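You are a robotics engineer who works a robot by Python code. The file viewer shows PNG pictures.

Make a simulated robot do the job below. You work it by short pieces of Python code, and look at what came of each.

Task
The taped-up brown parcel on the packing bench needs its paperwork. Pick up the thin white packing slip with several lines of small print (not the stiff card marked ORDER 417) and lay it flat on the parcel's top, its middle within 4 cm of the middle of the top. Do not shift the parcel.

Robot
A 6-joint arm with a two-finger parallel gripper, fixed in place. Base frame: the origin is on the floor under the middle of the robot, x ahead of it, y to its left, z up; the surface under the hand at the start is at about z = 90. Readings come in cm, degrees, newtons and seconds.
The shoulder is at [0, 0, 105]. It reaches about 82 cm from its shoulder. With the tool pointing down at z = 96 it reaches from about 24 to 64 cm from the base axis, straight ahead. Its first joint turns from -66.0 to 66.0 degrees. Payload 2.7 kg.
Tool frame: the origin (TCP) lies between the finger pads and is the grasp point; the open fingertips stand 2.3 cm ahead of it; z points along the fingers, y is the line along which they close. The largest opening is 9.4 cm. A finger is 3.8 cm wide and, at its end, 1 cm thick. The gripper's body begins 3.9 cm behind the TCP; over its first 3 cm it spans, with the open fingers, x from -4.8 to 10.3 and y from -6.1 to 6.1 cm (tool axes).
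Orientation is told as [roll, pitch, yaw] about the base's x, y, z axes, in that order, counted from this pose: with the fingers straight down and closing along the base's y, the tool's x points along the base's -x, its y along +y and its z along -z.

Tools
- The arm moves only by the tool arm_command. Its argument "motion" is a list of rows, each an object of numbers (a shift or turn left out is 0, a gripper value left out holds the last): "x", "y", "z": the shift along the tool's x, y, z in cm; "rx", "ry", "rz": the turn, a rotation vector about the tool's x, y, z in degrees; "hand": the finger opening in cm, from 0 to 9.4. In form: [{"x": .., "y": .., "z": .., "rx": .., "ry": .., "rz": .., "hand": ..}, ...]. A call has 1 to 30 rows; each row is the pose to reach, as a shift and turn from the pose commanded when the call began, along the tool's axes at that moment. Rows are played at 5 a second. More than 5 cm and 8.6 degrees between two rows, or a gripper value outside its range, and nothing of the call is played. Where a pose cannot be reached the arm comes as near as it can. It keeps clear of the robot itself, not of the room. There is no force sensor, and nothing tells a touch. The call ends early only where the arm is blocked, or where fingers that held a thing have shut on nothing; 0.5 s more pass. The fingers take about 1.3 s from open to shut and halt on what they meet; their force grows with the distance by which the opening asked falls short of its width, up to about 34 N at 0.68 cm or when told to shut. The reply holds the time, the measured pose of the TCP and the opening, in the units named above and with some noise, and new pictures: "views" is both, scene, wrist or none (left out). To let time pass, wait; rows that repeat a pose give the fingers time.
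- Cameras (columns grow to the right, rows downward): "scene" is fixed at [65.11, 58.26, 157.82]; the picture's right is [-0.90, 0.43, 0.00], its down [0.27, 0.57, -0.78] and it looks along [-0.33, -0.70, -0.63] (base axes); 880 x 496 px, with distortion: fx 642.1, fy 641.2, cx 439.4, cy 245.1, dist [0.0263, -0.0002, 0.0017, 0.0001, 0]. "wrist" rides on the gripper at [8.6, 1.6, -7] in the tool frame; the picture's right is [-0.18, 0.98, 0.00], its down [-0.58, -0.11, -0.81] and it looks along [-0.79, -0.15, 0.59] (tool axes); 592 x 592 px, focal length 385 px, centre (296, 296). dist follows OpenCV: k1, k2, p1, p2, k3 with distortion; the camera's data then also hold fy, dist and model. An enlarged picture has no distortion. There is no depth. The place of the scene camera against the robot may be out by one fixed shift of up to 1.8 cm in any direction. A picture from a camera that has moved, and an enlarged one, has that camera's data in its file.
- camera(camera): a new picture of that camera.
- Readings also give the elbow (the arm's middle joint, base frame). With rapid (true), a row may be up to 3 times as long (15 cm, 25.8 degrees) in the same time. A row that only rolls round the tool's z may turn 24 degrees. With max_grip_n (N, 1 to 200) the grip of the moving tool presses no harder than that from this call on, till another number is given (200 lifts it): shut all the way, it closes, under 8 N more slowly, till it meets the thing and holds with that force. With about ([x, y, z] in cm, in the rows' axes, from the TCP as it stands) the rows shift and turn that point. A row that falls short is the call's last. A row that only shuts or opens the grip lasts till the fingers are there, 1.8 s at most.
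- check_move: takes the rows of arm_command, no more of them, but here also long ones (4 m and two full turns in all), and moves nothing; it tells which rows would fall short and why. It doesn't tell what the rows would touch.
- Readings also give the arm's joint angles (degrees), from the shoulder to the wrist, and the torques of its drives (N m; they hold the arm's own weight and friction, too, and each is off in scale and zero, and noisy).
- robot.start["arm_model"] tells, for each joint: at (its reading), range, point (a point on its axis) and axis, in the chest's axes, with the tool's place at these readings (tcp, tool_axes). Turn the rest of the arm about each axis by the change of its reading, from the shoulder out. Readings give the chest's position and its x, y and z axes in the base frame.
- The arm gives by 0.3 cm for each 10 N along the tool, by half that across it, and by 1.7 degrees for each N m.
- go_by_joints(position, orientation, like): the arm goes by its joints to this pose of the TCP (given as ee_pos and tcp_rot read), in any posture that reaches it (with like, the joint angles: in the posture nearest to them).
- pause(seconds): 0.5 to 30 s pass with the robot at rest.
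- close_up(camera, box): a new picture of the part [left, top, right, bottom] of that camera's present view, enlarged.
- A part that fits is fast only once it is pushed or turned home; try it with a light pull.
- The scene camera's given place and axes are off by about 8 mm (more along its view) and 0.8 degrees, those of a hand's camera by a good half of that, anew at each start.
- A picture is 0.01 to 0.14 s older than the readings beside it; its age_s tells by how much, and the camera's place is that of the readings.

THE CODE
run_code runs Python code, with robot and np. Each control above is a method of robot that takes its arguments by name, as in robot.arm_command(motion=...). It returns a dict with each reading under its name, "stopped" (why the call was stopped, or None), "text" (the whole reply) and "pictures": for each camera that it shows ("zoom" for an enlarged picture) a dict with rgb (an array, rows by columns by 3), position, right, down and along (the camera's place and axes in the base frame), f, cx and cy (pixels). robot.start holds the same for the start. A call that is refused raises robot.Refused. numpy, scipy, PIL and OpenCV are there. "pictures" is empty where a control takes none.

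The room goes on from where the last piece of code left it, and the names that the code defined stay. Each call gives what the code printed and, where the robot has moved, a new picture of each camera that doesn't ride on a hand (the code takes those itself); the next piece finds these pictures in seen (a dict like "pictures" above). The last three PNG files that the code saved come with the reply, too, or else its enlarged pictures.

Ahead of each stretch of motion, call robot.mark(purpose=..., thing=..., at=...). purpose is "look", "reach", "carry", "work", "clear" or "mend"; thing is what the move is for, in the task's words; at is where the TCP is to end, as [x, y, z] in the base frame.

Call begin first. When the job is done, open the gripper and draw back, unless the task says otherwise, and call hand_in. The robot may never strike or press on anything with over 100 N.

Request:
begin()

```text
The code runs in /workdir/runs/start0.
t: 0.0
ee_pos: [26.15, 24.53, 125.2]
tcp_rot: [0.2, 0.0, 0.0]
width: 9.42
joint angles: [-50.8, 1.9, 0.0, 83.1, 0.0, 94.9, 50.8]
joint torques: [0.09, -7.77, -0.21, -6.49, -0.66, 0.02, 0.0]
elbow: [2.53, 2.94, 136.95]
chest position: [-0.01, -0.02, 105.08]
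chest axes: [[1.0, 0.0, 0.0], [0.0, 1.0, 0.0], [0.0, 0.0, 1.0]]
at 0 s; pictures: scene
```

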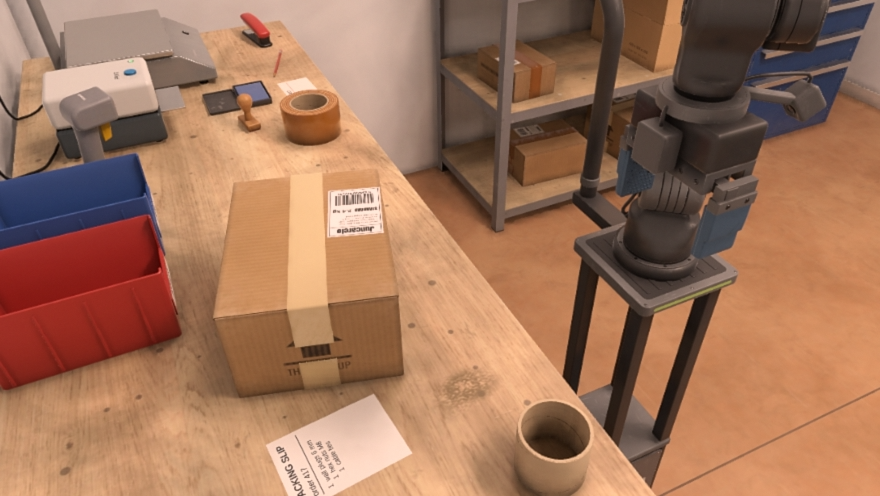

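```python
from PIL import Image
import json
print({k:v for k,v in robot.start.items() if k not in('pictures',)})
s=robot.camera(camera='scene'); w=robot.camera(camera='wrist')
S=s['pictures']['scene']; W=w['pictures']['wrist']
print({k:v for k,v in S.items() if k!='rgb'}); print({k:v for k,v in W.items() if k!='rgb'})
Image.fromarray(W['rgb']).save('w.png')
z=robot.close_up(camera='scene',box=[230,350,490,496])
print(z['text'])
Z=z['pictures']['zoom']
Image.fromarray(Z['rgb']).save('z.png')
Image.fromarray(S['rgb']).resize((1760,992),Image.LANCZOS).save('s.png')
```

```text
{'stopped': None, 'text': 't: 0.0\nee_pos: [26.15, 24.53, 125.2]\ntcp_rot: [0.2, 0.0, 0.0]\nwidth: 9.42\njoint angles: [-50.8, 1.9, 0.0, 83.1, 0.0, 94.9, 50.8]\njoint torques: [0.09, -7.77, -0.21, -6.49, -0.66, 0.02, 0.0]\nelbow: [2.53, 2.94, 136.95]\nchest position: [-0.01, -0.02, 105.08]\nchest axes: [[1.0, 0.0, 0.0], [0.0, 1.0, 0.0], [0.0, 0.0, 1.0]]', 't': 0.0, 'ee_pos': [26.15, 24.53, 125.2], 'tcp_rot': [0.2, 0.0, 0.0], 'width': 9.42, 'joint angles': [-50.8, 1.9, 0.0, 83.1, 0.0, 94.9, 50.8], 'joint torques': [0.09, -7.77, -0.21, -6.49, -0.66, 0.02, 0.0], 'elbow': [2.53, 2.94, 136.95], 'chest position': [-0.01, -0.02, 105.08], 'chest axes': [[1.0, 0.0, 0.0], [0.0, 1.0, 0.0], [0.0, 0.0, 1.0]], 'arm_model': {'at': [-50.83, 1.89, 0.0, 83.14, 0.04, 94.9, 50.83], 'range': [[-64.0, 64.0], [-84.0, 118.0], [0.0, 0.0], [2.0, 147.0], [-164.0, 164.0], [-115.0, 115.0], [-172.0, 172.0]], 'point': [[0.0, 0.0, -11.7], [0.0, 0.0, 0.0], [0.2, 0.25, 9.59], [2.45, 3.01, 31.89], [8.74, 10.72, 35.59], [26.2, 24.46, 37.47], [26.2, 24.47, 30.97]], 'axis': [[0.0, 0.0, -1.0], [-0.7753, 0.6317, 0.0], [0.0, 0.0, 0.0], [-0.7753, 0.6317, 0.0], [0.6293, 0.7723, 0.0866], [-0.7753, 0.6316, 0.0007], [0.0002, 0.0014, -1.0]], 'slides':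 [False, False, False, False, False, False, False], 'tcp': [26.2, 24.48, 20.27], 'tool_axes': [[-1.0, 0.0, -0.0002], [0.0, 1.0, 0.0014], [0.0002, 0.0014, -1.0]]}}
{'position': array([ 65.11,  58.26, 157.82]), 'right': array([-0.9032,  0.4292,  0.    ]), 'down': array([ 0.271 ,  0.5703, -0.7754]), 'along': array([-0.3328, -0.7004, -0.6314]), 'f': 642.1, 'cx': 439.4, 'cy': 245.1, 'fy': 641.2, 'dist': array([ 0.0263, -0.0002,  0.0017,  0.0001,  0.    ]), 'model': 'radial', 'age_s': 0.095}
{'position': array([ 17.67,  26.09, 132.17]), 'right': array([0.1836, 0.983 , 0.0015]), 'down': array([ 0.5822, -0.11  ,  0.8056]), 'along': array([ 0.792 , -0.147 , -0.5925]), 'f': 384.8, 'cx': 296.0, 'cy': 296.0, 'age_s': 0.039}
3.40 times; it has an f, cx and cy of its own
at 0 s; pictures: w.png, z.png, s.png
```

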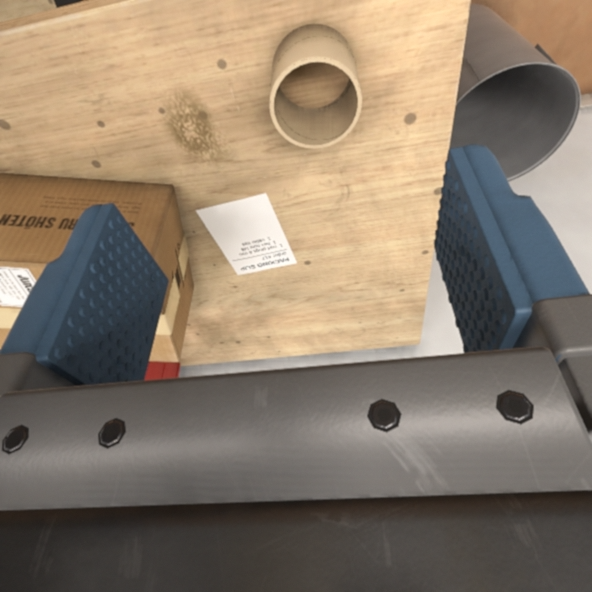

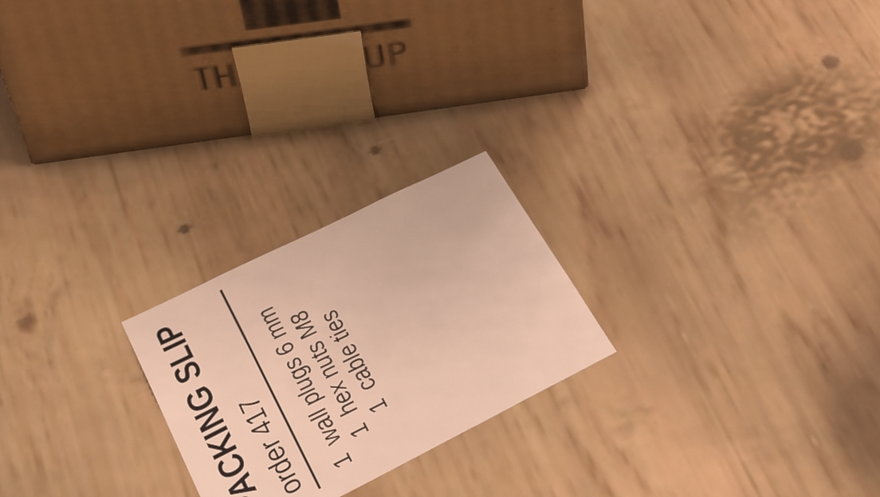

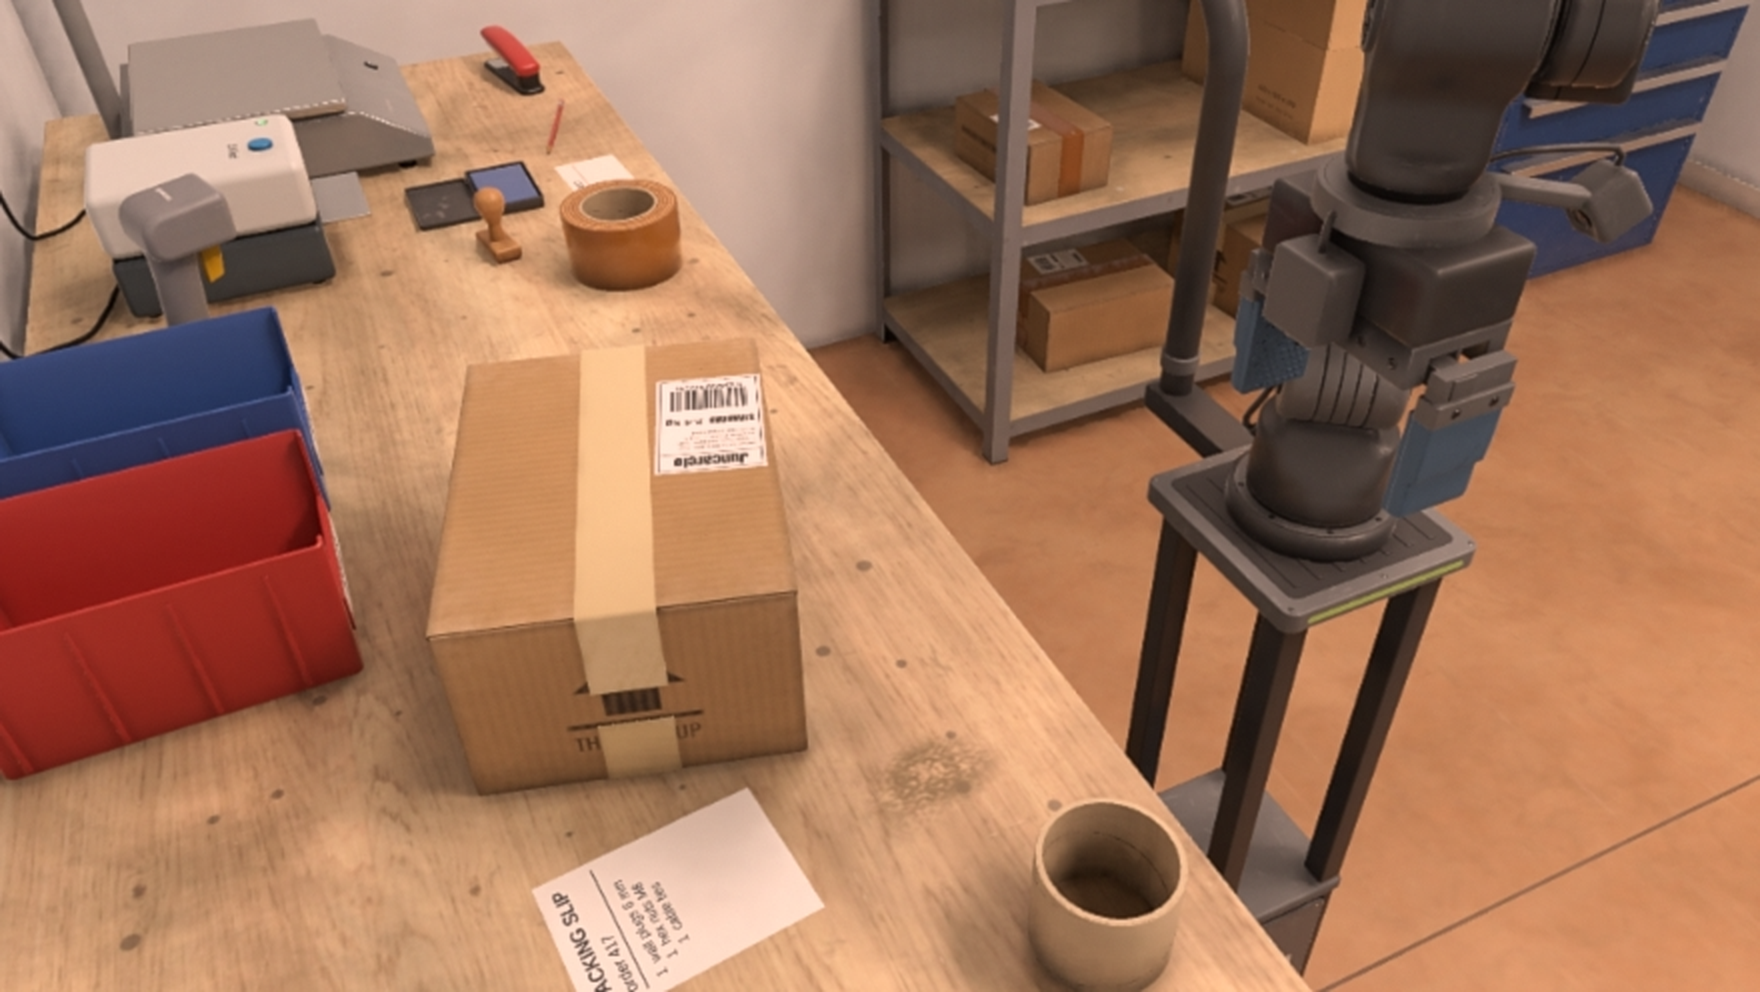

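```python
z=robot.close_up(camera='wrist',box=[170,160,320,310]); ZW=z['pictures']['zoom']
print({k:v for k,v in ZW.items() if k!='rgb'},ZW['rgb'].shape)
print({k:v for k,v in Z.items() if k!='rgb'},Z['rgb'].shape)
Image.fromarray(ZW['rgb']).save('zw.png')
z=robot.close_up(camera='scene',box=[190,150,440,410]); ZP=z['pictures']['zoom']
print({k:v for k,v in ZP.items() if k!='rgb'},ZP['rgb'].shape)
Image.fromarray(ZP['rgb']).save('zp.png')
Image.fromarray(W['rgb']).resize((1184,1184),Image.LANCZOS).save('w.png')
```

```text
{'position': array([ 17.67,  26.09, 132.17]), 'right': array([0.1836, 0.983 , 0.0015]), 'down': array([ 0.5822, -0.11  ,  0.8056]), 'along': array([ 0.792 , -0.147 , -0.5925]), 'f': 1518.6, 'cx': 497.3, 'cy': 536.7, 'age_s': 0.039} (592, 592, 3)
{'position': array([ 65.11,  58.26, 157.82]), 'right': array([-0.9032,  0.4292,  0.    ]), 'down': array([ 0.271 ,  0.5703, -0.7754]), 'along': array([-0.3328, -0.7004, -0.6314]), 'f': 2180.6, 'cx': 708.2, 'cy': -352.8, 'age_s': 0.095} (497, 880, 3)
{'position': array([ 65.11,  58.26, 157.82]), 'right': array([-0.9032,  0.4292,  0.    ]), 'down': array([ 0.271 ,  0.5703, -0.7754]), 'along': array([-0.3328, -0.7004, -0.6314]), 'f': 1229.1, 'cx': 677.1, 'cy': 182.2, 'age_s': 0.095} (497, 880, 3)
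at 0 s; pictures: zw.png, zp.png, w.png
```

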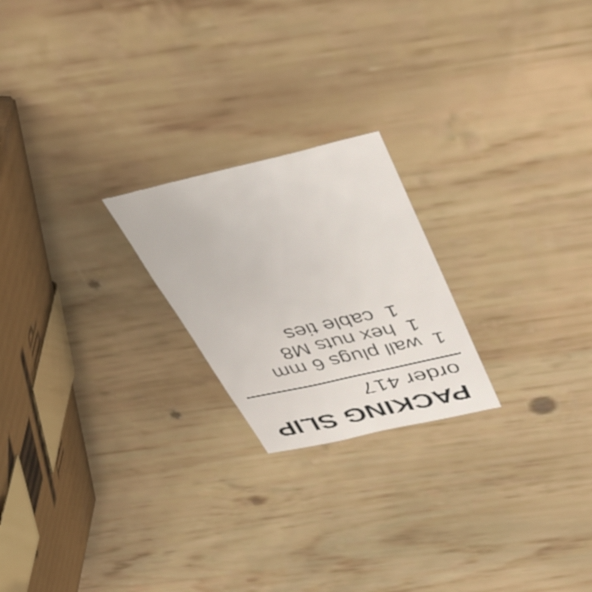

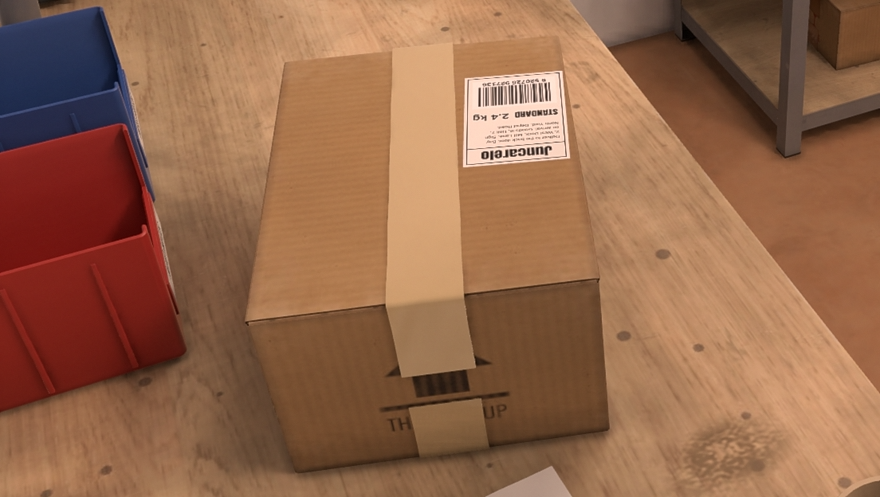

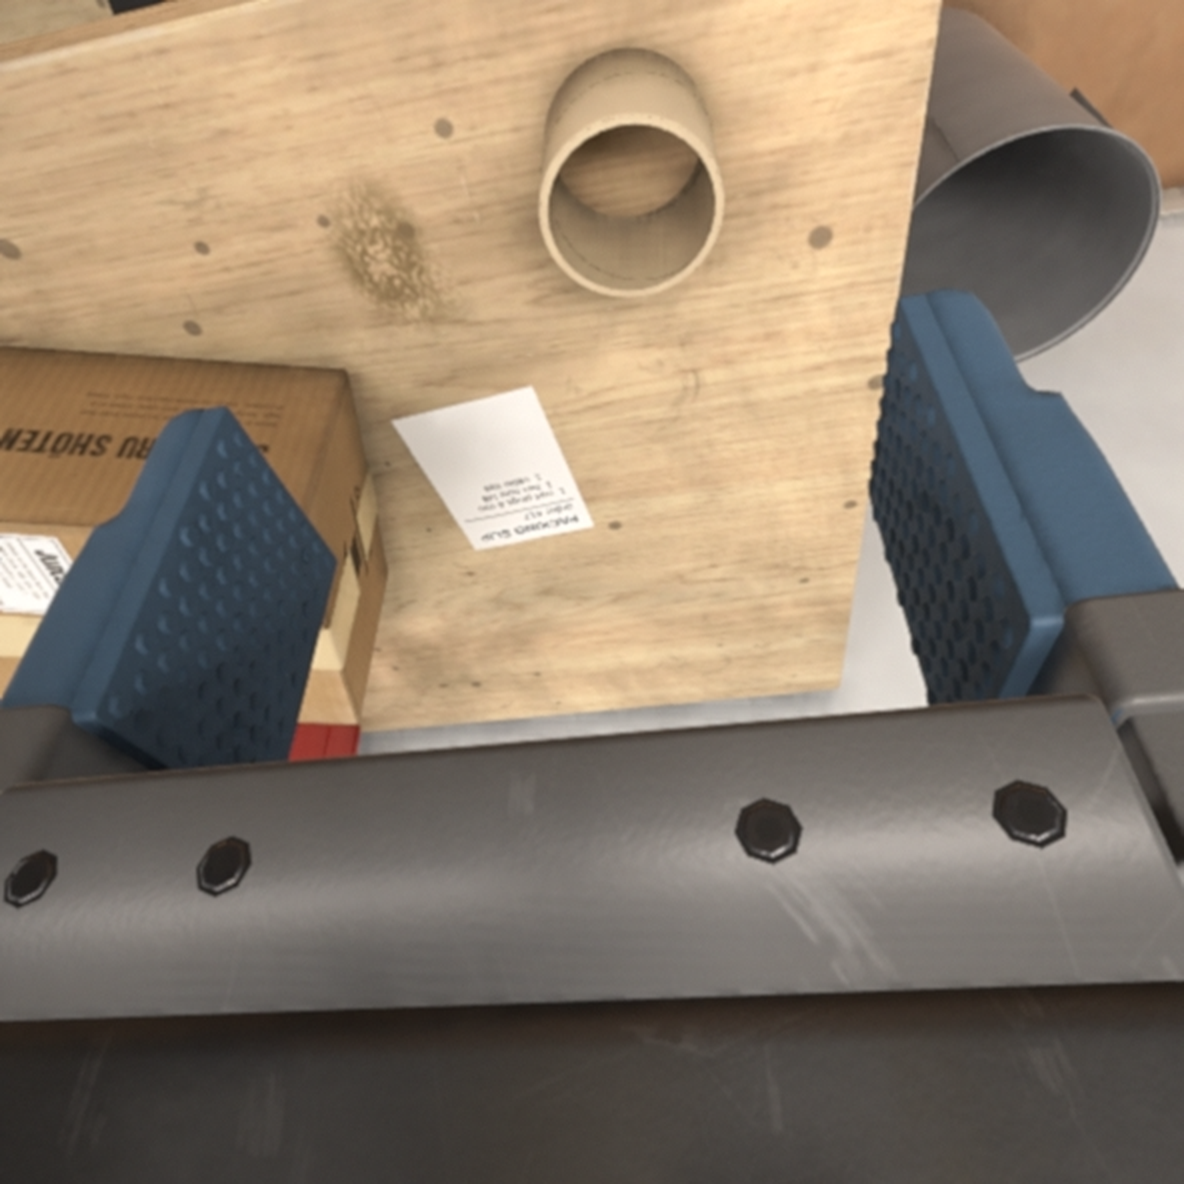

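```python
import cv2
def ray(C,u,v):
    if 'dist' in C and C.get('dist') is not None:
        K=np.array([[C['f'],0,C['cx']],[0,C.get('fy',C['f']),C['cy']],[0,0,1]])
        x,y=cv2.undistortPoints(np.array([[[u,v]]],float),K,np.array(C['dist']))[0,0]
    else:
        x=(u-C['cx'])/C['f']; y=(v-C['cy'])/C.get('fy',C['f'])
    d=x*np.array(C['right'])+y*np.array(C['down'])+np.array(C['along'])
    return np.array(C['position'],float),d/np.linalg.norm(d)
def onz(C,u,v,z):
    p,d=ray(C,u,v); return p+d*(z-p[2])/d[2]
def tri(*rs):
    A=np.zeros((3,3));b=np.zeros(3)
    for p,d in rs:
        M=np.eye(3)-np.outer(d,d);A+=M;b+=M@p
    X=np.linalg.solve(A,b)
    return X,[round(float(np.linalg.norm(np.cross(X-p,d))),2) for p,d in rs]
def proj(C,X):
    v=np.array(X,float)-np.array(C['position'])
    x=v@C['right']/(v@C['along']);y=v@C['down']/(v@C['along'])
    if 'dist' in C:
        k1,k2,p1,p2,k3=C['dist'];r2=x*x+y*y;g=1+k1*r2+k2*r2**2
        x,y=x*g+2*p1*x*y+p2*(r2+2*x*x),y*g+p1*(r2+2*y*y)+2*p2*x*y
    return np.array([C['cx']+C['f']*x,C['cy']+C.get('fy',C['f'])*y])
np.set_printoptions(precision=2,suppress=True)
pairs={'slipA(near,right)':((Z,486,151),(ZW,102,199)),
'slipB(near,left)':((Z,616,351),(ZW,379,131)),
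'slipC(far,right)':((Z,121.5,322),(ZW,269,453)),
'knot1':((Z,375,150),(ZW,94,284)),
'knot2':((Z,184,229),(ZW,176,414)),
'knot3':((Z,27,321),(ZW,257,500)),
'knot4':((Z,830,62),(W,161.5,110)),
'knot5':((S,450.5,331.5),(W,101,123.5)),
'knot6':((S,411.5,325.5),(W,96,163.5)),
'knot7':((S,431.5,283),(W,4,124)),
'knot8':((S,527,402.5),(W,221.5,64)),
'boxcorner':((Z,588,88),(ZW,13,98)),
'boxcorner2':((Z,33,163),(ZW,95,497)),
}
for k,(a,b) in pairs.items():
    print(k,*tri(ray(*a),ray(*b)),onz(*a,90),onz(*b,90))
print('D',onz(ZW,501,406,90))
for uv in [(0,34),(125,0),(469,0),(420,343),(180,365)]: print('edge W',onz(W,*uv,90))
for uv in [(282,21),(404,175),(650,487)]: print('edge S',onz(S,*uv,90))
for zz in (100,102,103,104,105):
    print(zz,[onz(ZP,*uv,zz) for uv in [(246,322),(599,279),(559,36),(285,62)]])
print([onz(ZP,*uv,90) for uv in [(297,473),(609,430)]])
```

```text
slipA(near,right) [50.37  6.46 90.48] [0.75, 0.75] [50.2   7.02 90.  ] [51.25  5.42 90.  ]
slipB(near,left) [49.41 16.67 90.41] [0.65, 0.65] [49.18 17.15 90.  ] [50.15 15.95 90.  ]
slipC(far,right) [64.79  8.04 90.62] [0.74, 0.74] [64.65  8.49 90.  ] [66.14  6.98 90.  ]
knot1 [54.18  4.59 90.5 ] [0.76, 0.76] [54.04  5.15 90.  ] [55.16  3.48 90.  ]
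knot2 [61.74  5.02 90.53] [0.76, 0.76] [61.6   5.56 90.  ] [62.93  3.91 90.  ]
knot3 [67.81  6.55 90.62] [0.75, 0.75] [67.69  7.   90.  ] [69.25  5.43 90.  ]
knot4 [36.38  8.16 90.25] [0.7, 0.7] [36.23  8.81 90.  ] [36.83  7.31 90.  ]
knot5 [36.49  0.87 90.42] [0.73, 0.73] [36.36  1.46 90.  ] [37.02 -0.24 90.  ]
knot6 [41.04 -2.66 90.46] [0.79, 0.79] [40.94 -2.03 90.  ] [41.7  -3.94 90.  ]
knot7 [34.53 -9.72 90.46] [0.82, 0.82] [34.5  -9.04 90.  ] [ 35.02 -11.22  90.  ]
knot8 [33.15 16.15 90.14] [0.65, 0.65] [32.95 16.75 90.  ] [33.52 15.49 90.  ]
boxcorner [45.68  5.36 90.58] [0.79, 0.79] [45.47  5.87 90.  ] [46.54  4.19 90.  ]
boxcorner2 [66.12 -0.29 90.72] [0.79, 0.79] [66.02  0.13 90.  ] [67.68 -1.7  90.  ]
D [64.97 17.48 90.  ]
edge W [27.06 -4.49 90.  ]
edge W [26.8   8.73 90.  ]
edge W [32.52 39.3  90.  ]
edge W [96.46 39.45 90.  ]
edge W [ 96.75 -17.45  90.  ]
edge S [  26.3  -130.31   90.  ]
edge S [ 26.32 -39.31  90.  ]
edge S [26.44 32.68 90.  ]
100 [array([ 66.3,  -4.9, 100. ]), array([ 43.9 ,   1.25, 100.  ]), array([ 35.27, -28.55, 100.  ]), array([ 57.7 , -34.69, 100.  ])]
102 [array([ 66.26,  -2.72, 102.  ]), array([ 44.63,   3.22, 102.  ]), array([ 36.3 , -25.55, 102.  ]), array([ 57.96, -31.47, 102.  ])]
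103 [array([ 66.24,  -1.62, 103.  ]), array([ 45.  ,   4.21, 103.  ]), array([ 36.82, -24.04, 103.  ]), array([ 58.09, -29.86, 103.  ])]
104 [array([ 66.22,  -0.53, 104.  ]), array([ 45.36,   5.19, 104.  ]), array([ 37.33, -22.54, 104.  ]), array([ 58.22, -28.26, 104.  ])]
105 [array([ 66.2 ,   0.56, 105.  ]), array([ 45.73,   6.18, 105.  ]), array([ 37.85, -21.04, 105.  ]), array([ 58.34, -26.65, 105.  ])]
[array([65.99,  0.15, 90.  ]), array([45.47,  5.81, 90.  ])]
at 0 s; pictures: none, as the robot has not moved
```

```python
from scipy.spatial.transform import Rotation as Rot, Slerp
R0=np.diag([-1.,1,-1])
def Rrpy(r,p,y): return Rot.from_euler('xyz',[r,p,y],degrees=True).as_matrix()@R0
cmd={'p':np.array([26.2,24.48,125.27]),'R':Rrpy(0.08,0,0),'h':9.4}
def rows_for(poses):
    rows=[]
    for p,R,h in poses:
        d=cmd['R'].T@(np.array(p)-cmd['p']); rv=Rot.from_matrix(cmd['R'].T@R).as_rotvec(degrees=True)
        r=dict(x=d[0],y=d[1],z=d[2],rx=rv[0],ry=rv[1],rz=rv[2])
        if h is not None: r['hand']=h
        rows.append({k:float(round(v,4)) for k,v in r.items()})
    return rows
def play(poses,**kw):
    r=robot.arm_command(motion=rows_for(poses),**kw)
    cmd['p']=np.array(poses[-1][0],float);cmd['R']=poses[-1][1]
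    if poses[-1][2] is not None: cmd['h']=poses[-1][2]
    print(r['text']); print('stopped',r['stopped'],'cmd',cmd['p'])
    return r
def bez(P,t):
    P=[np.array(p,float) for p in P]
    while len(P)>1: P=[a*(1-t)+b*t for a,b in zip(P,P[1:])]
    return P[0]
def path(ctrl,R1,n,h=None,rfrac=1.0):
    sl=Slerp([0,1],Rot.from_matrix([cmd['R'],R1])); out=[]
    for i in range(1,n+1):
        t=i/n; s=0.5*t+0.5*(3*t*t-2*t**3)
        tr=min(1,t/rfrac); sr=0.5*tr+0.5*(3*tr*tr-2*tr**3)
        out.append((bez([cmd['p']]+list(ctrl),s),sl(sr).as_matrix(),None if h is None else cmd['h']+(h-cmd['h'])*min(1,i/5)))
    return out
P1=path([[42,19,125],[57.5,12.3,120],[57.5,12.3,101]],Rrpy(0,0,-84),17,h=7.0,rfrac=0.8)
print(robot.check_move(motion=rows_for(P1+[([57.5,12.3,92],Rrpy(0,0,-84),7.0)]))['text'])
z=robot.close_up(camera='scene',box=[560,0,880,280]); ZG=z['pictures']['zoom']
im=ZG['rgb'].copy()
for zt in (2.3,-3.9,-6.9,-12.5):
    pts=[proj(ZG,cmd['p']+cmd['R']@np.array([x,y,zt])) for x,y in ([(-4.8,-6.1),(-4.8,6.1),(4.8,6.1),(4.8,-6.1)] if zt<0 else [(-1.9,-5.7),(-1.9,5.7),(1.9,5.7),(1.9,-5.7)])]
    cv2.polylines(im,[np.int32(pts)],True,(0,255,0),1)
Image.fromarray(im).save('g.png')
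z=robot.close_up(camera='scene',box=[240,55,360,130]); Image.fromarray(z['pictures']['zoom']['rgb']).save('card.png')
```

```text
every row is in reach
at 0 s; pictures: scene, g.png, card.png
```

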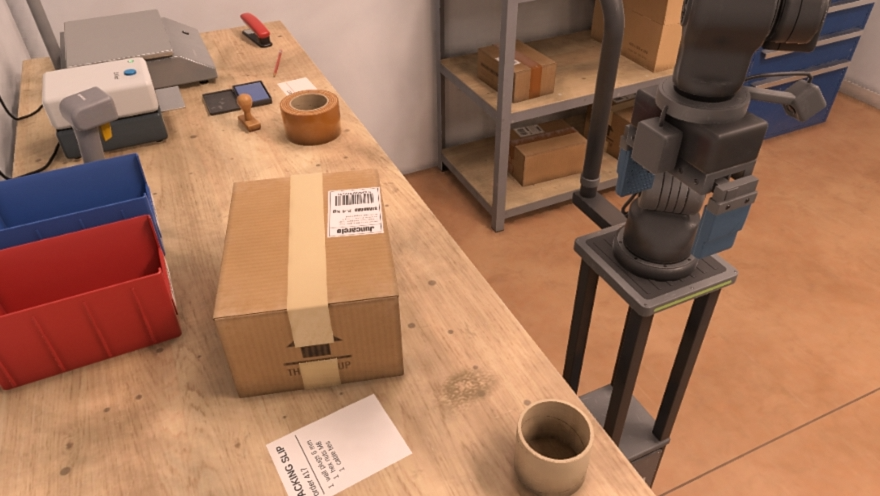

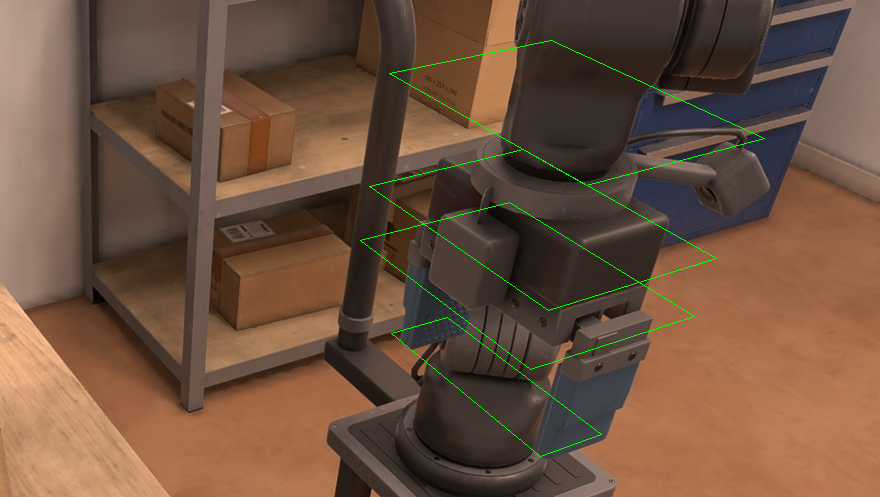

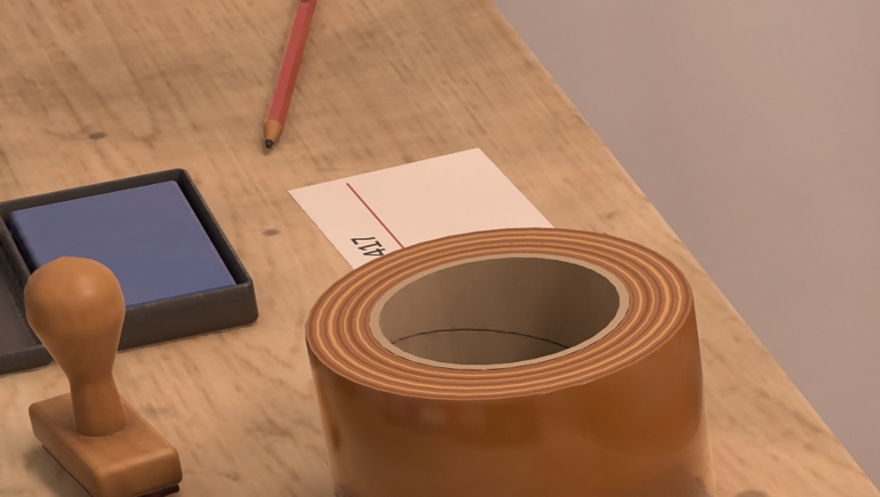

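```python
robot.mark(purpose='reach',thing='thin white packing slip',at=[57.5,12.3,92.3])
r=play(P1,views='wrist')
W2=r['pictures']['wrist']; print({k:v for k,v in W2.items() if k!='rgb'})
W2=robot.camera(camera='wrist')['pictures']['wrist']
Image.fromarray(W2['rgb']).resize((1184,1184),Image.LANCZOS).save('w2.png')
```

```text
t: 3.9
ee_pos: [57.6, 12.28, 100.91]
tcp_rot: [-0.1, 0.0, -83.8]
width: 7.07
joint angles: [-16.7, 51.7, 0.0, 51.3, 0.1, 77.1, 100.6]
joint torques: [-0.05, -16.74, -0.18, -6.42, -0.63, -0.04, 0.05]
elbow: [25.75, 7.46, 122.58]
joints allow a turn about the tool's z of: [70.0, -270.0]
chest position: [-0.01, -0.02, 105.08]
chest axes: [[1.0, 0.0, 0.0], [0.0, 1.0, 0.0], [0.0, 0.0, 1.0]]
stopped None cmd [ 57.5  12.3 101. ]
{'position': array([ 58.38,  20.93, 107.78]), 'right': array([ 1.  , -0.08, -0.  ]), 'down': array([-0.04, -0.59,  0.81]), 'along': array([-0.06, -0.8 , -0.59]), 'f': 384.8, 'cx': 296.0, 'cy': 296.0, 'age_s': 0.048}
at 4 s; pictures: scene, w2.png
```

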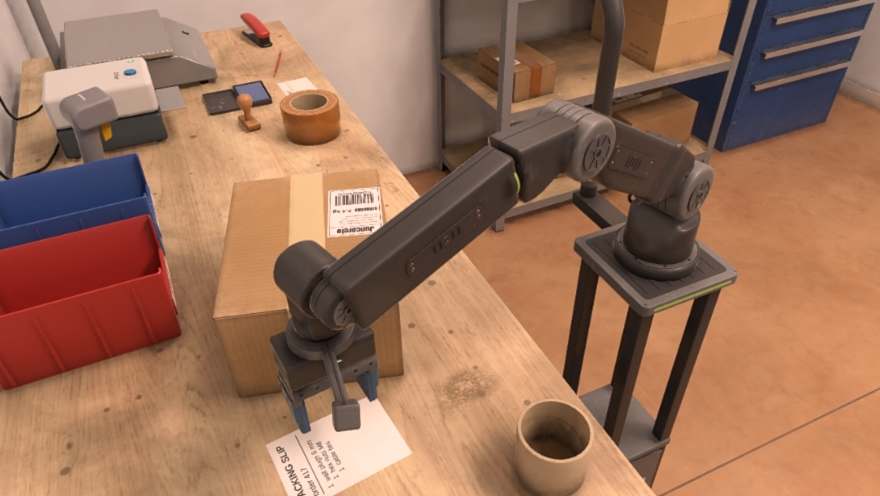

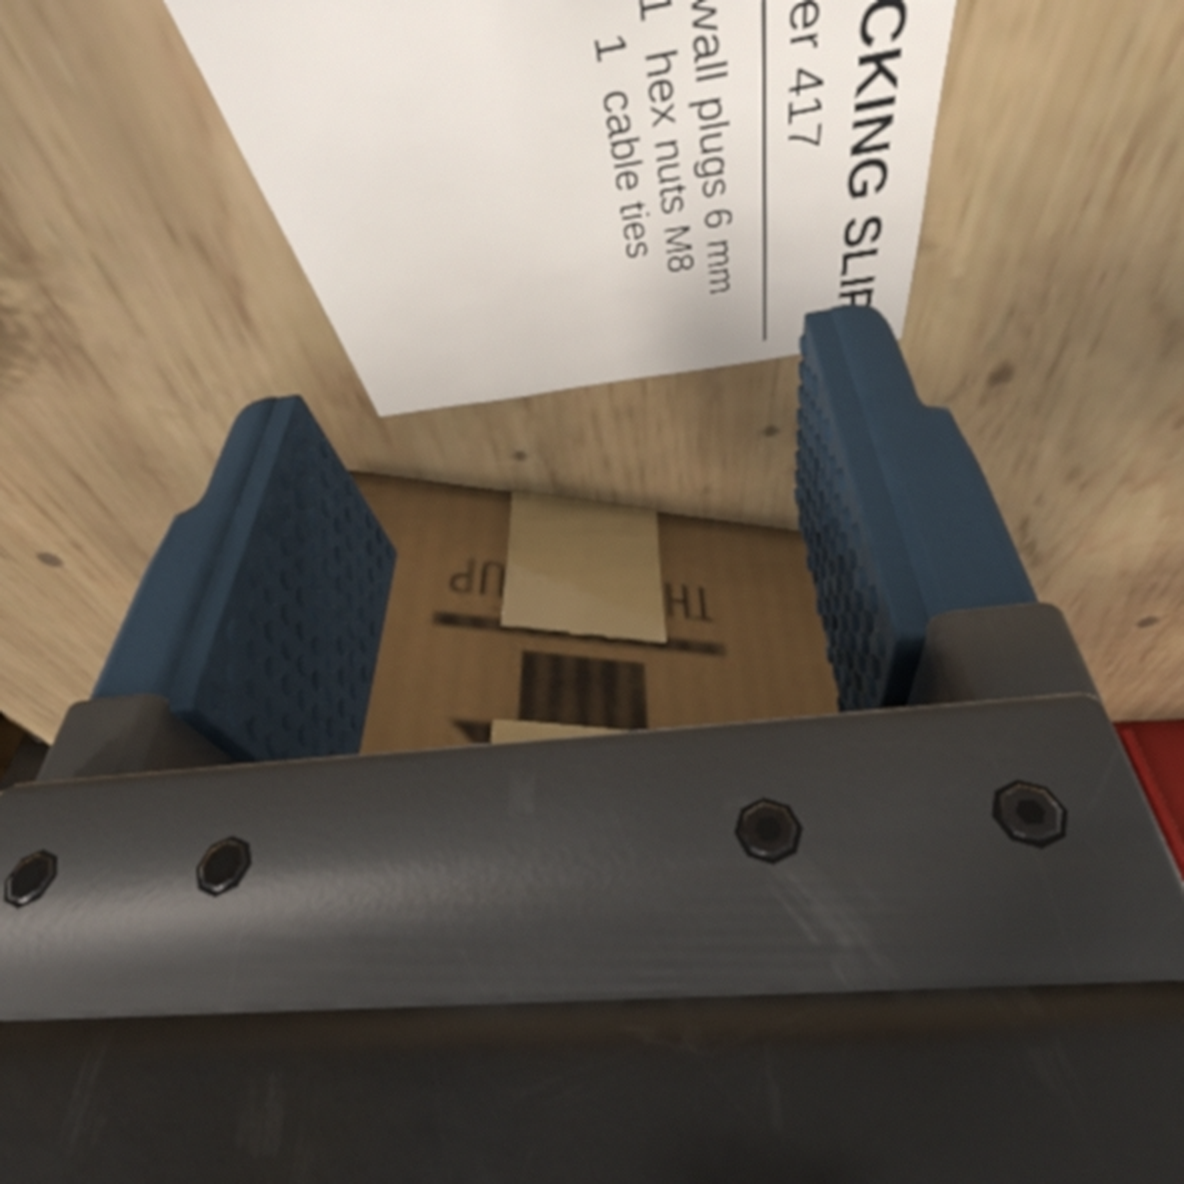

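```python
from scipy.optimize import least_squares
obs={k:[('s',)+a,('w',)+b] for k,(a,b) in pairs.items()}
obs['slipA(near,right)'].append(('w',W2,190,208))
obs['knot1'].append(('w',W2,260,227.7)); obs['knot2'].append(('w',W2,385.3,215.5)); obs['knot3'].append(('w',W2,500.5,187))
obs['knot6'].append(('w',W2,24.5,279.3))
obs['lineend']=[('s',Z,221,290),('w',ZW,247,398),('w',W2,382.5,170)]
obs['tapeL']=[('s',Z,375,118),('w',W2,256,246)]
obs['tapeR']=[('s',Z,252,135),('w',W2,328.5,256)]
obs['slipD']=[('w',ZW,501,406)]
def corr(C,t,rv):
    B=np.array([C['right'],C['down'],C['along']]).T
    B2=B@Rot.from_rotvec(np.radians(rv)).as_matrix()
    D=dict(C);D['position']=np.array(C['position'])+B@t;D['right'],D['down'],D['along']=B2.T
    return D
keys=list(obs)
def res(x):
    out=list(x[0:3]/[.7,.7,1.])+list(x[3:6]/.5)+list(x[6:9]/[.3,.3,.4])+list(x[9:12]/.3)+[(x[12]-90)/1.0]
    for i,k in enumerate(keys):
        X=[x[13+2*i],x[14+2*i],x[12]]
        for c,C,u,v in obs[k]:
            D=corr(C,*( (x[0:3],x[3:6]) if c=='s' else (x[6:9],x[9:12])))
            out+=list((proj(D,X)-[u,v])/C['f']/0.002)
    return np.array(out)
x0=np.r_[np.zeros(12),90,np.concatenate([onz(*obs[k][0][1:],90)[:2] for k in keys])]
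sol=least_squares(res,x0); xs=sol.x; cov=np.linalg.inv(sol.jac.T@sol.jac)
print(xs[:13],np.sqrt(np.diag(cov))[:13],sol.cost)
PT={k:xs[13+2*i:15+2*i] for i,k in enumerate(keys)}
for k in keys: print(k,PT[k])
A,B,C_,D_=[PT[k] for k in ('slipA(near,right)','slipB(near,left)','slipC(far,right)','slipD')]
print((A+B+C_+D_)/4,np.linalg.norm(A-B),np.linalg.norm(A-C_),np.degrees(np.arctan2(*(C_-A)[::-1])))
cs=lambda C:corr(C,xs[0:3],xs[3:6]); cw=lambda C:corr(C,xs[6:9],xs[9:12])
p=np.array(r['ee_pos']);R=Rrpy(*r['tcp_rot'])
for q in [(1.9,-3.5,2.3),(-1.9,-3.5,2.3),(1.9,3.5,2.3),(-1.9,3.5,2.3)]:
    print(q,2*proj(W2,p+R@q),2*proj(cw(W2),p+R@q))
for zz in (104,104.5,105,105.5):
    print(zz,[onz(cs(ZP),*uv,zz) for uv in [(246,322),(599,279),(559,36),(285,62)]])
print(robot.camera(camera='wrist')['text'])
```

```text
[-1.26 -1.49 -3.39 -0.57  0.19  0.7   1.23 -0.53  0.51 -1.92  1.06 -0.09
 92.12] [0.49 0.49 0.57 0.31 0.31 0.28 0.17 0.26 0.25 0.17 0.22 0.23 0.32] 684.8488971758887
slipA(near,right) [53.3   7.41]
slipB(near,left) [50.85 18.19]
slipC(far,right) [66.74  9.5 ]
knot1 [56.74  5.76]
knot2 [63.56  6.23]
knot3 [69.01  7.69]
knot4 [37.83  9.94]
knot5 [38.09  2.78]
knot6 [41.15  1.41]
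knot7 [36.3  -7.55]
knot8 [34.53 17.71]
boxcorner [47.28  6.96]
boxcorner2 [68.19  1.14]
lineend [63.05  9.15]
tapeL [56.36  4.28]
tapeR [60.56  3.09]
slipD [65.41 19.8 ]
[59.08 13.73] 11.062984037675475 13.604315496809164 8.866777884869013
(1.9, -3.5, 2.3) [329.72 393.16] [210.61 391.75]
(-1.9, -3.5, 2.3) [421.55 552.5 ] [331.33 553.96]
(1.9, 3.5, 2.3) [812.35 316.51] [715.08 315.91]
(-1.9, 3.5, 2.3) [803.07 505.29] [723.7  507.98]
104 [array([ 68.12,  -2.44, 104.  ]), array([ 46.27,   4.03, 104.  ]), array([ 37.67, -24.64, 104.  ]), array([ 59.42, -31.17, 104.  ])]
104.5 [array([ 68.11,  -1.9 , 104.5 ]), array([ 46.45,   4.51, 104.5 ]), array([ 37.92, -23.91, 104.5 ]), array([ 59.48, -30.38, 104.5 ])]
105 [array([ 68.1 ,  -1.36, 105.  ]), array([ 46.63,   4.99, 105.  ]), array([ 38.18, -23.17, 105.  ]), array([ 59.55, -29.58, 105.  ])]
105.5 [array([ 68.09,  -0.82, 105.5 ]), array([ 46.81,   5.48, 105.5 ]), array([ 38.44, -22.44, 105.5 ]), array([ 59.62, -28.79, 105.5 ])]
taken
at 4 s; pictures: none, as the robot has not moved
```

```python
obs['knot6'].pop(); print(proj(W2,[34.6,-10,90.2]))
obs['knot7'].append(('w',W2,24.5,279.3))
sol=least_squares(res,x0); xs=sol.x; cov=np.linalg.inv(sol.jac.T@sol.jac)
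print(xs[:13],np.sqrt(np.diag(cov))[:13],sol.cost)
PT={k:xs[13+2*i:15+2*i] for i,k in enumerate(keys)}
for k in keys: print(k,PT[k])
A,B,C_,D_=[PT[k] for k in ('slipA(near,right)','slipB(near,left)','slipC(far,right)','slipD')]
print((A+B+C_+D_)/4,np.linalg.norm(A-B),np.linalg.norm(A-C_),np.degrees(np.arctan2(*(C_-A)[::-1])))
for q in [(1.9,-3.5,2.3),(-1.9,-3.5,2.3),(1.9,3.5,2.3),(-1.9,3.5,2.3)]:
    print(q,2*proj(W2,p+R@q),2*proj(cw(W2),p+R@q))
for zz in (104,104.5,105,105.5):
    print(zz,[onz(cs(ZP),*uv,zz) for uv in [(246,322),(599,279),(559,36),(285,62)]])
```

```text
[ 72.68 350.47]
[ -1.19  -2.38 -14.46  -1.22  -0.39   1.16   5.23  -2.61  -3.11  -3.72
  -0.    -2.29  89.  ] [0.53 0.52 0.59 0.29 0.29 0.28 0.18 0.26 0.26 0.15 0.21 0.22 0.33] 1951.1729684665593
slipA(near,right) [55.28  6.98]
slipB(near,left) [53.   19.84]
slipC(far,right) [71.69  9.77]
knot1 [59.68  5.  ]
knot2 [68.19  5.82]
knot3 [74.82  7.93]
knot4 [38.27 10.46]
knot5 [38.79  2.16]
knot6 [44.19 -2.04]
knot7 [35.44 -6.18]
knot8 [34.28 19.34]
boxcorner [49.26  6.95]
boxcorner2 [73.61  0.06]
lineend [67.52  9.49]
tapeL [59.07  2.8 ]
tapeR [64.45  1.53]
slipD [69.57 21.8 ]
[62.39 14.6 ] 13.057520173382745 16.650883644005848 9.655290917551799
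(1.9, -3.5, 2.3) [329.72 393.16] [109.2  504.32]
(-1.9, -3.5, 2.3) [421.55 552.5 ] [222.14 609.03]
(1.9, 3.5, 2.3) [812.35 316.51] [466.68 472.87]
(-1.9, 3.5, 2.3) [803.07 505.29] [519.03 590.34]
104 [array([ 72.9 ,  -2.84, 104.  ]), array([ 48.33,   4.74, 104.  ]), array([ 38.91, -27.04, 104.  ]), array([ 63.2 , -34.83, 104.  ])]
104.5 [array([ 72.88,  -2.31, 104.5 ]), array([ 48.5 ,   5.22, 104.5 ]), array([ 39.15, -26.32, 104.5 ]), array([ 63.25, -34.05, 104.5 ])]
105 [array([ 72.86,  -1.77, 105.  ]), array([ 48.67,   5.7 , 105.  ]), array([ 39.39, -25.59, 105.  ]), array([ 63.31, -33.27, 105.  ])]
105.5 [array([ 72.84,  -1.24, 105.5 ]), array([ 48.84,   6.17, 105.5 ]), array([ 39.64, -24.87, 105.5 ]), array([ 63.36, -32.49, 105.5 ])]
at 4 s; pictures: none, as the robot has not moved
```

```python
obs['knot7'].pop(); print(onz(W2,24.5,279.3,90.2))
sol=least_squares(res,x0); xs=sol.x; cov=np.linalg.inv(sol.jac.T@sol.jac)
print(xs[:13],np.sqrt(np.diag(cov))[:13],sol.cost)
print(onz(cw(W2),24.5,279.3,xs[12]))
PT={k:xs[13+2*i:15+2*i] for i,k in enumerate(keys)}
for k in keys: print(k,PT[k])
A,B,C_,D_=[PT[k] for k in ('slipA(near,right)','slipB(near,left)','slipC(far,right)','slipD')]
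print((A+B+C_+D_)/4,np.linalg.norm(A-B),np.linalg.norm(A-C_),np.degrees(np.arctan2(*(C_-A)[::-1])))
for q in [(1.9,-3.5,2.3),(-1.9,-3.5,2.3),(1.9,3.5,2.3),(-1.9,3.5,2.3)]:
    print(q,2*proj(W2,p+R@q),2*proj(cw(W2),p+R@q))
for zz in (104,104.5,105,105.5):
    print(zz,[onz(cs(ZP),*uv,zz) for uv in [(246,322),(599,279),(559,36),(285,62)]])
```

```text
[36.97  0.67 90.2 ]
[-0.57 -0.16 -1.19  0.27 -0.41  0.05  0.18  0.04  0.34  0.28  0.27  0.12
 89.88] [0.49 0.49 0.6  0.3  0.31 0.28 0.19 0.26 0.26 0.18 0.23 0.24 0.35] 4.401589939666042
[37.32  0.43 89.88]
slipA(near,right) [51.25  6.01]
slipB(near,left) [50.16 16.42]
slipC(far,right) [65.95  7.59]
knot1 [55.13  4.12]
knot2 [62.81  4.53]
knot3 [69.03  6.13]
knot4 [36.95  7.8 ]
knot5 [37.14  0.31]
knot6 [41.78 -3.32]
knot7 [ 35.17 -10.56]
knot8 [33.65 15.92]
boxcorner [46.52  4.79]
boxcorner2 [67.42 -0.97]
lineend [62.31  7.78]
tapeL [54.63  2.55]
tapeR [59.36  1.21]
slipD [64.85 18.  ]
[58.05 12.01] 10.469335256310247 14.792803377810085 6.153236668004726
(1.9, -3.5, 2.3) [329.72 393.16] [304.79 388.54]
(-1.9, -3.5, 2.3) [421.55 552.5 ] [403.54 553.43]
(1.9, 3.5, 2.3) [812.35 316.51] [800.79 308.38]
(-1.9, 3.5, 2.3) [803.07 505.29] [793.5  504.17]
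104 [array([ 67.56,  -1.78, 104.  ]), array([ 46.21,   4.07, 104.  ]), array([ 38.07, -24.57, 104.  ]), array([ 59.49, -30.48, 104.  ])]
104.5 [array([ 67.54,  -1.23, 104.5 ]), array([ 46.39,   4.57, 104.5 ]), array([ 38.32, -23.81, 104.5 ]), array([ 59.55, -29.66, 104.5 ])]
105 [array([ 67.53,  -0.68, 105.  ]), array([ 46.57,   5.07, 105.  ]), array([ 38.58, -23.05, 105.  ]), array([ 59.61, -28.85, 105.  ])]
105.5 [array([ 67.51,  -0.12, 105.5 ]), array([ 46.75,   5.57, 105.5 ]), array([ 38.83, -22.29, 105.5 ]), array([ 59.67, -28.03, 105.5 ])]
at 4 s; pictures: none, as the robot has not moved
```

```python
Rg=Rrpy(0,0,-84)
r=play([([57.7,12.2,99],Rg,None),([57.9,12.1,96.3],Rg,None),([58,12.05,94.2],Rg,None),([58,12.05,93.0],Rg,None),([58,12.05,92.5],Rg,None),([58,12.05,92.25],Rg,None)])
def snap(name='w.png'):
    w=robot.camera(camera='wrist')['pictures']['wrist']
    Image.fromarray(w['rgb']).resize((1184,1184),Image.LANCZOS).save(name); return w
def zs(box,name='z.png',cam='scene'):
    z=robot.close_up(camera=cam,box=box)['pictures']['zoom']; Image.fromarray(z['rgb']).save(name); return z
W3=snap(); Z3=zs([220,340,480,496])
```

```text
t: 5.5
ee_pos: [58.03, 12.09, 92.38]
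tcp_rot: [0.0, -0.1, -83.8]
width: 7.07
joint angles: [-16.4, 57.8, 0.0, 55.4, 0.0, 66.7, 100.3]
joint torques: [0.49, -15.49, -0.18, -5.21, -0.47, -0.16, -0.02]
elbow: [27.65, 8.03, 119.78]
joints allow a turn about the tool's z of: [70.0, -270.0]
chest position: [-0.01, -0.02, 105.08]
chest axes: [[1.0, 0.0, 0.0], [0.0, 1.0, 0.0], [0.0, 0.0, 1.0]]
stopped None cmd [58.   12.05 92.25]
at 6 s; pictures: scene, w.png, z.png
```

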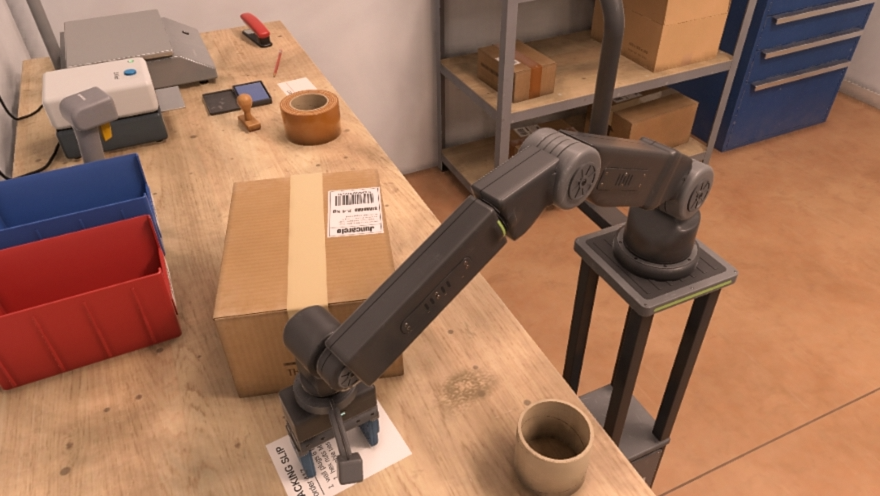

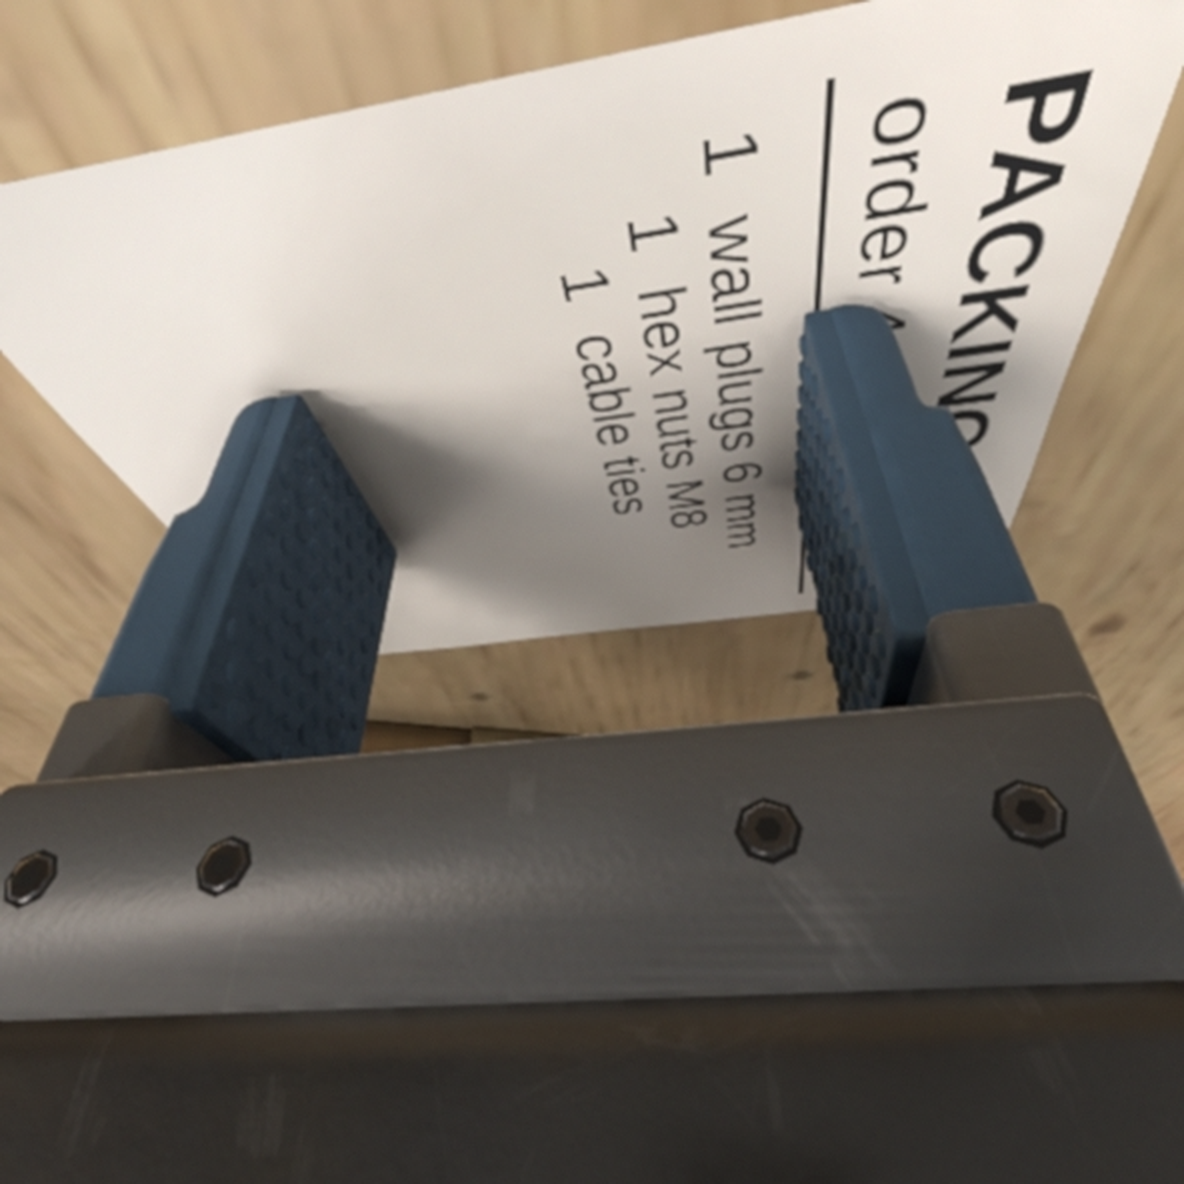

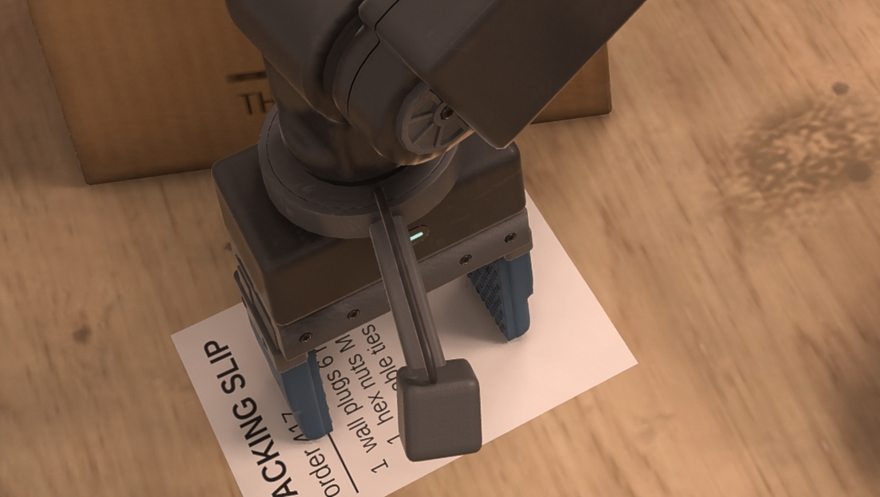

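```python
robot.mark(purpose='reach',thing='thin white packing slip',at=[58,12.05,92.3])
g=[58,12.05,92.15]
r=play([(g,Rg,7.0),(g,Rg,4.5)])
W4=snap(); Z4=zs([220,340,480,496])
```

```text
t: 6.8
ee_pos: [58.05, 12.09, 92.38]
tcp_rot: [0.0, -0.1, -83.8]
width: 4.5
joint angles: [-16.4, 57.9, 0.0, 55.3, 0.0, 66.8, 100.3]
joint torques: [0.13, -14.02, -0.14, -5.21, -0.44, -0.1, 0.03]
elbow: [27.65, 8.03, 119.78]
joints allow a turn about the tool's z of: [70.0, -270.0]
chest position: [-0.02, -0.02, 105.08]
chest axes: [[1.0, 0.0, 0.0001], [0.0, 1.0, 0.0], [-0.0001, 0.0, 1.0]]
stopped None cmd [58.   12.05 92.15]
at 7 s; pictures: scene, w.png, z.png
```

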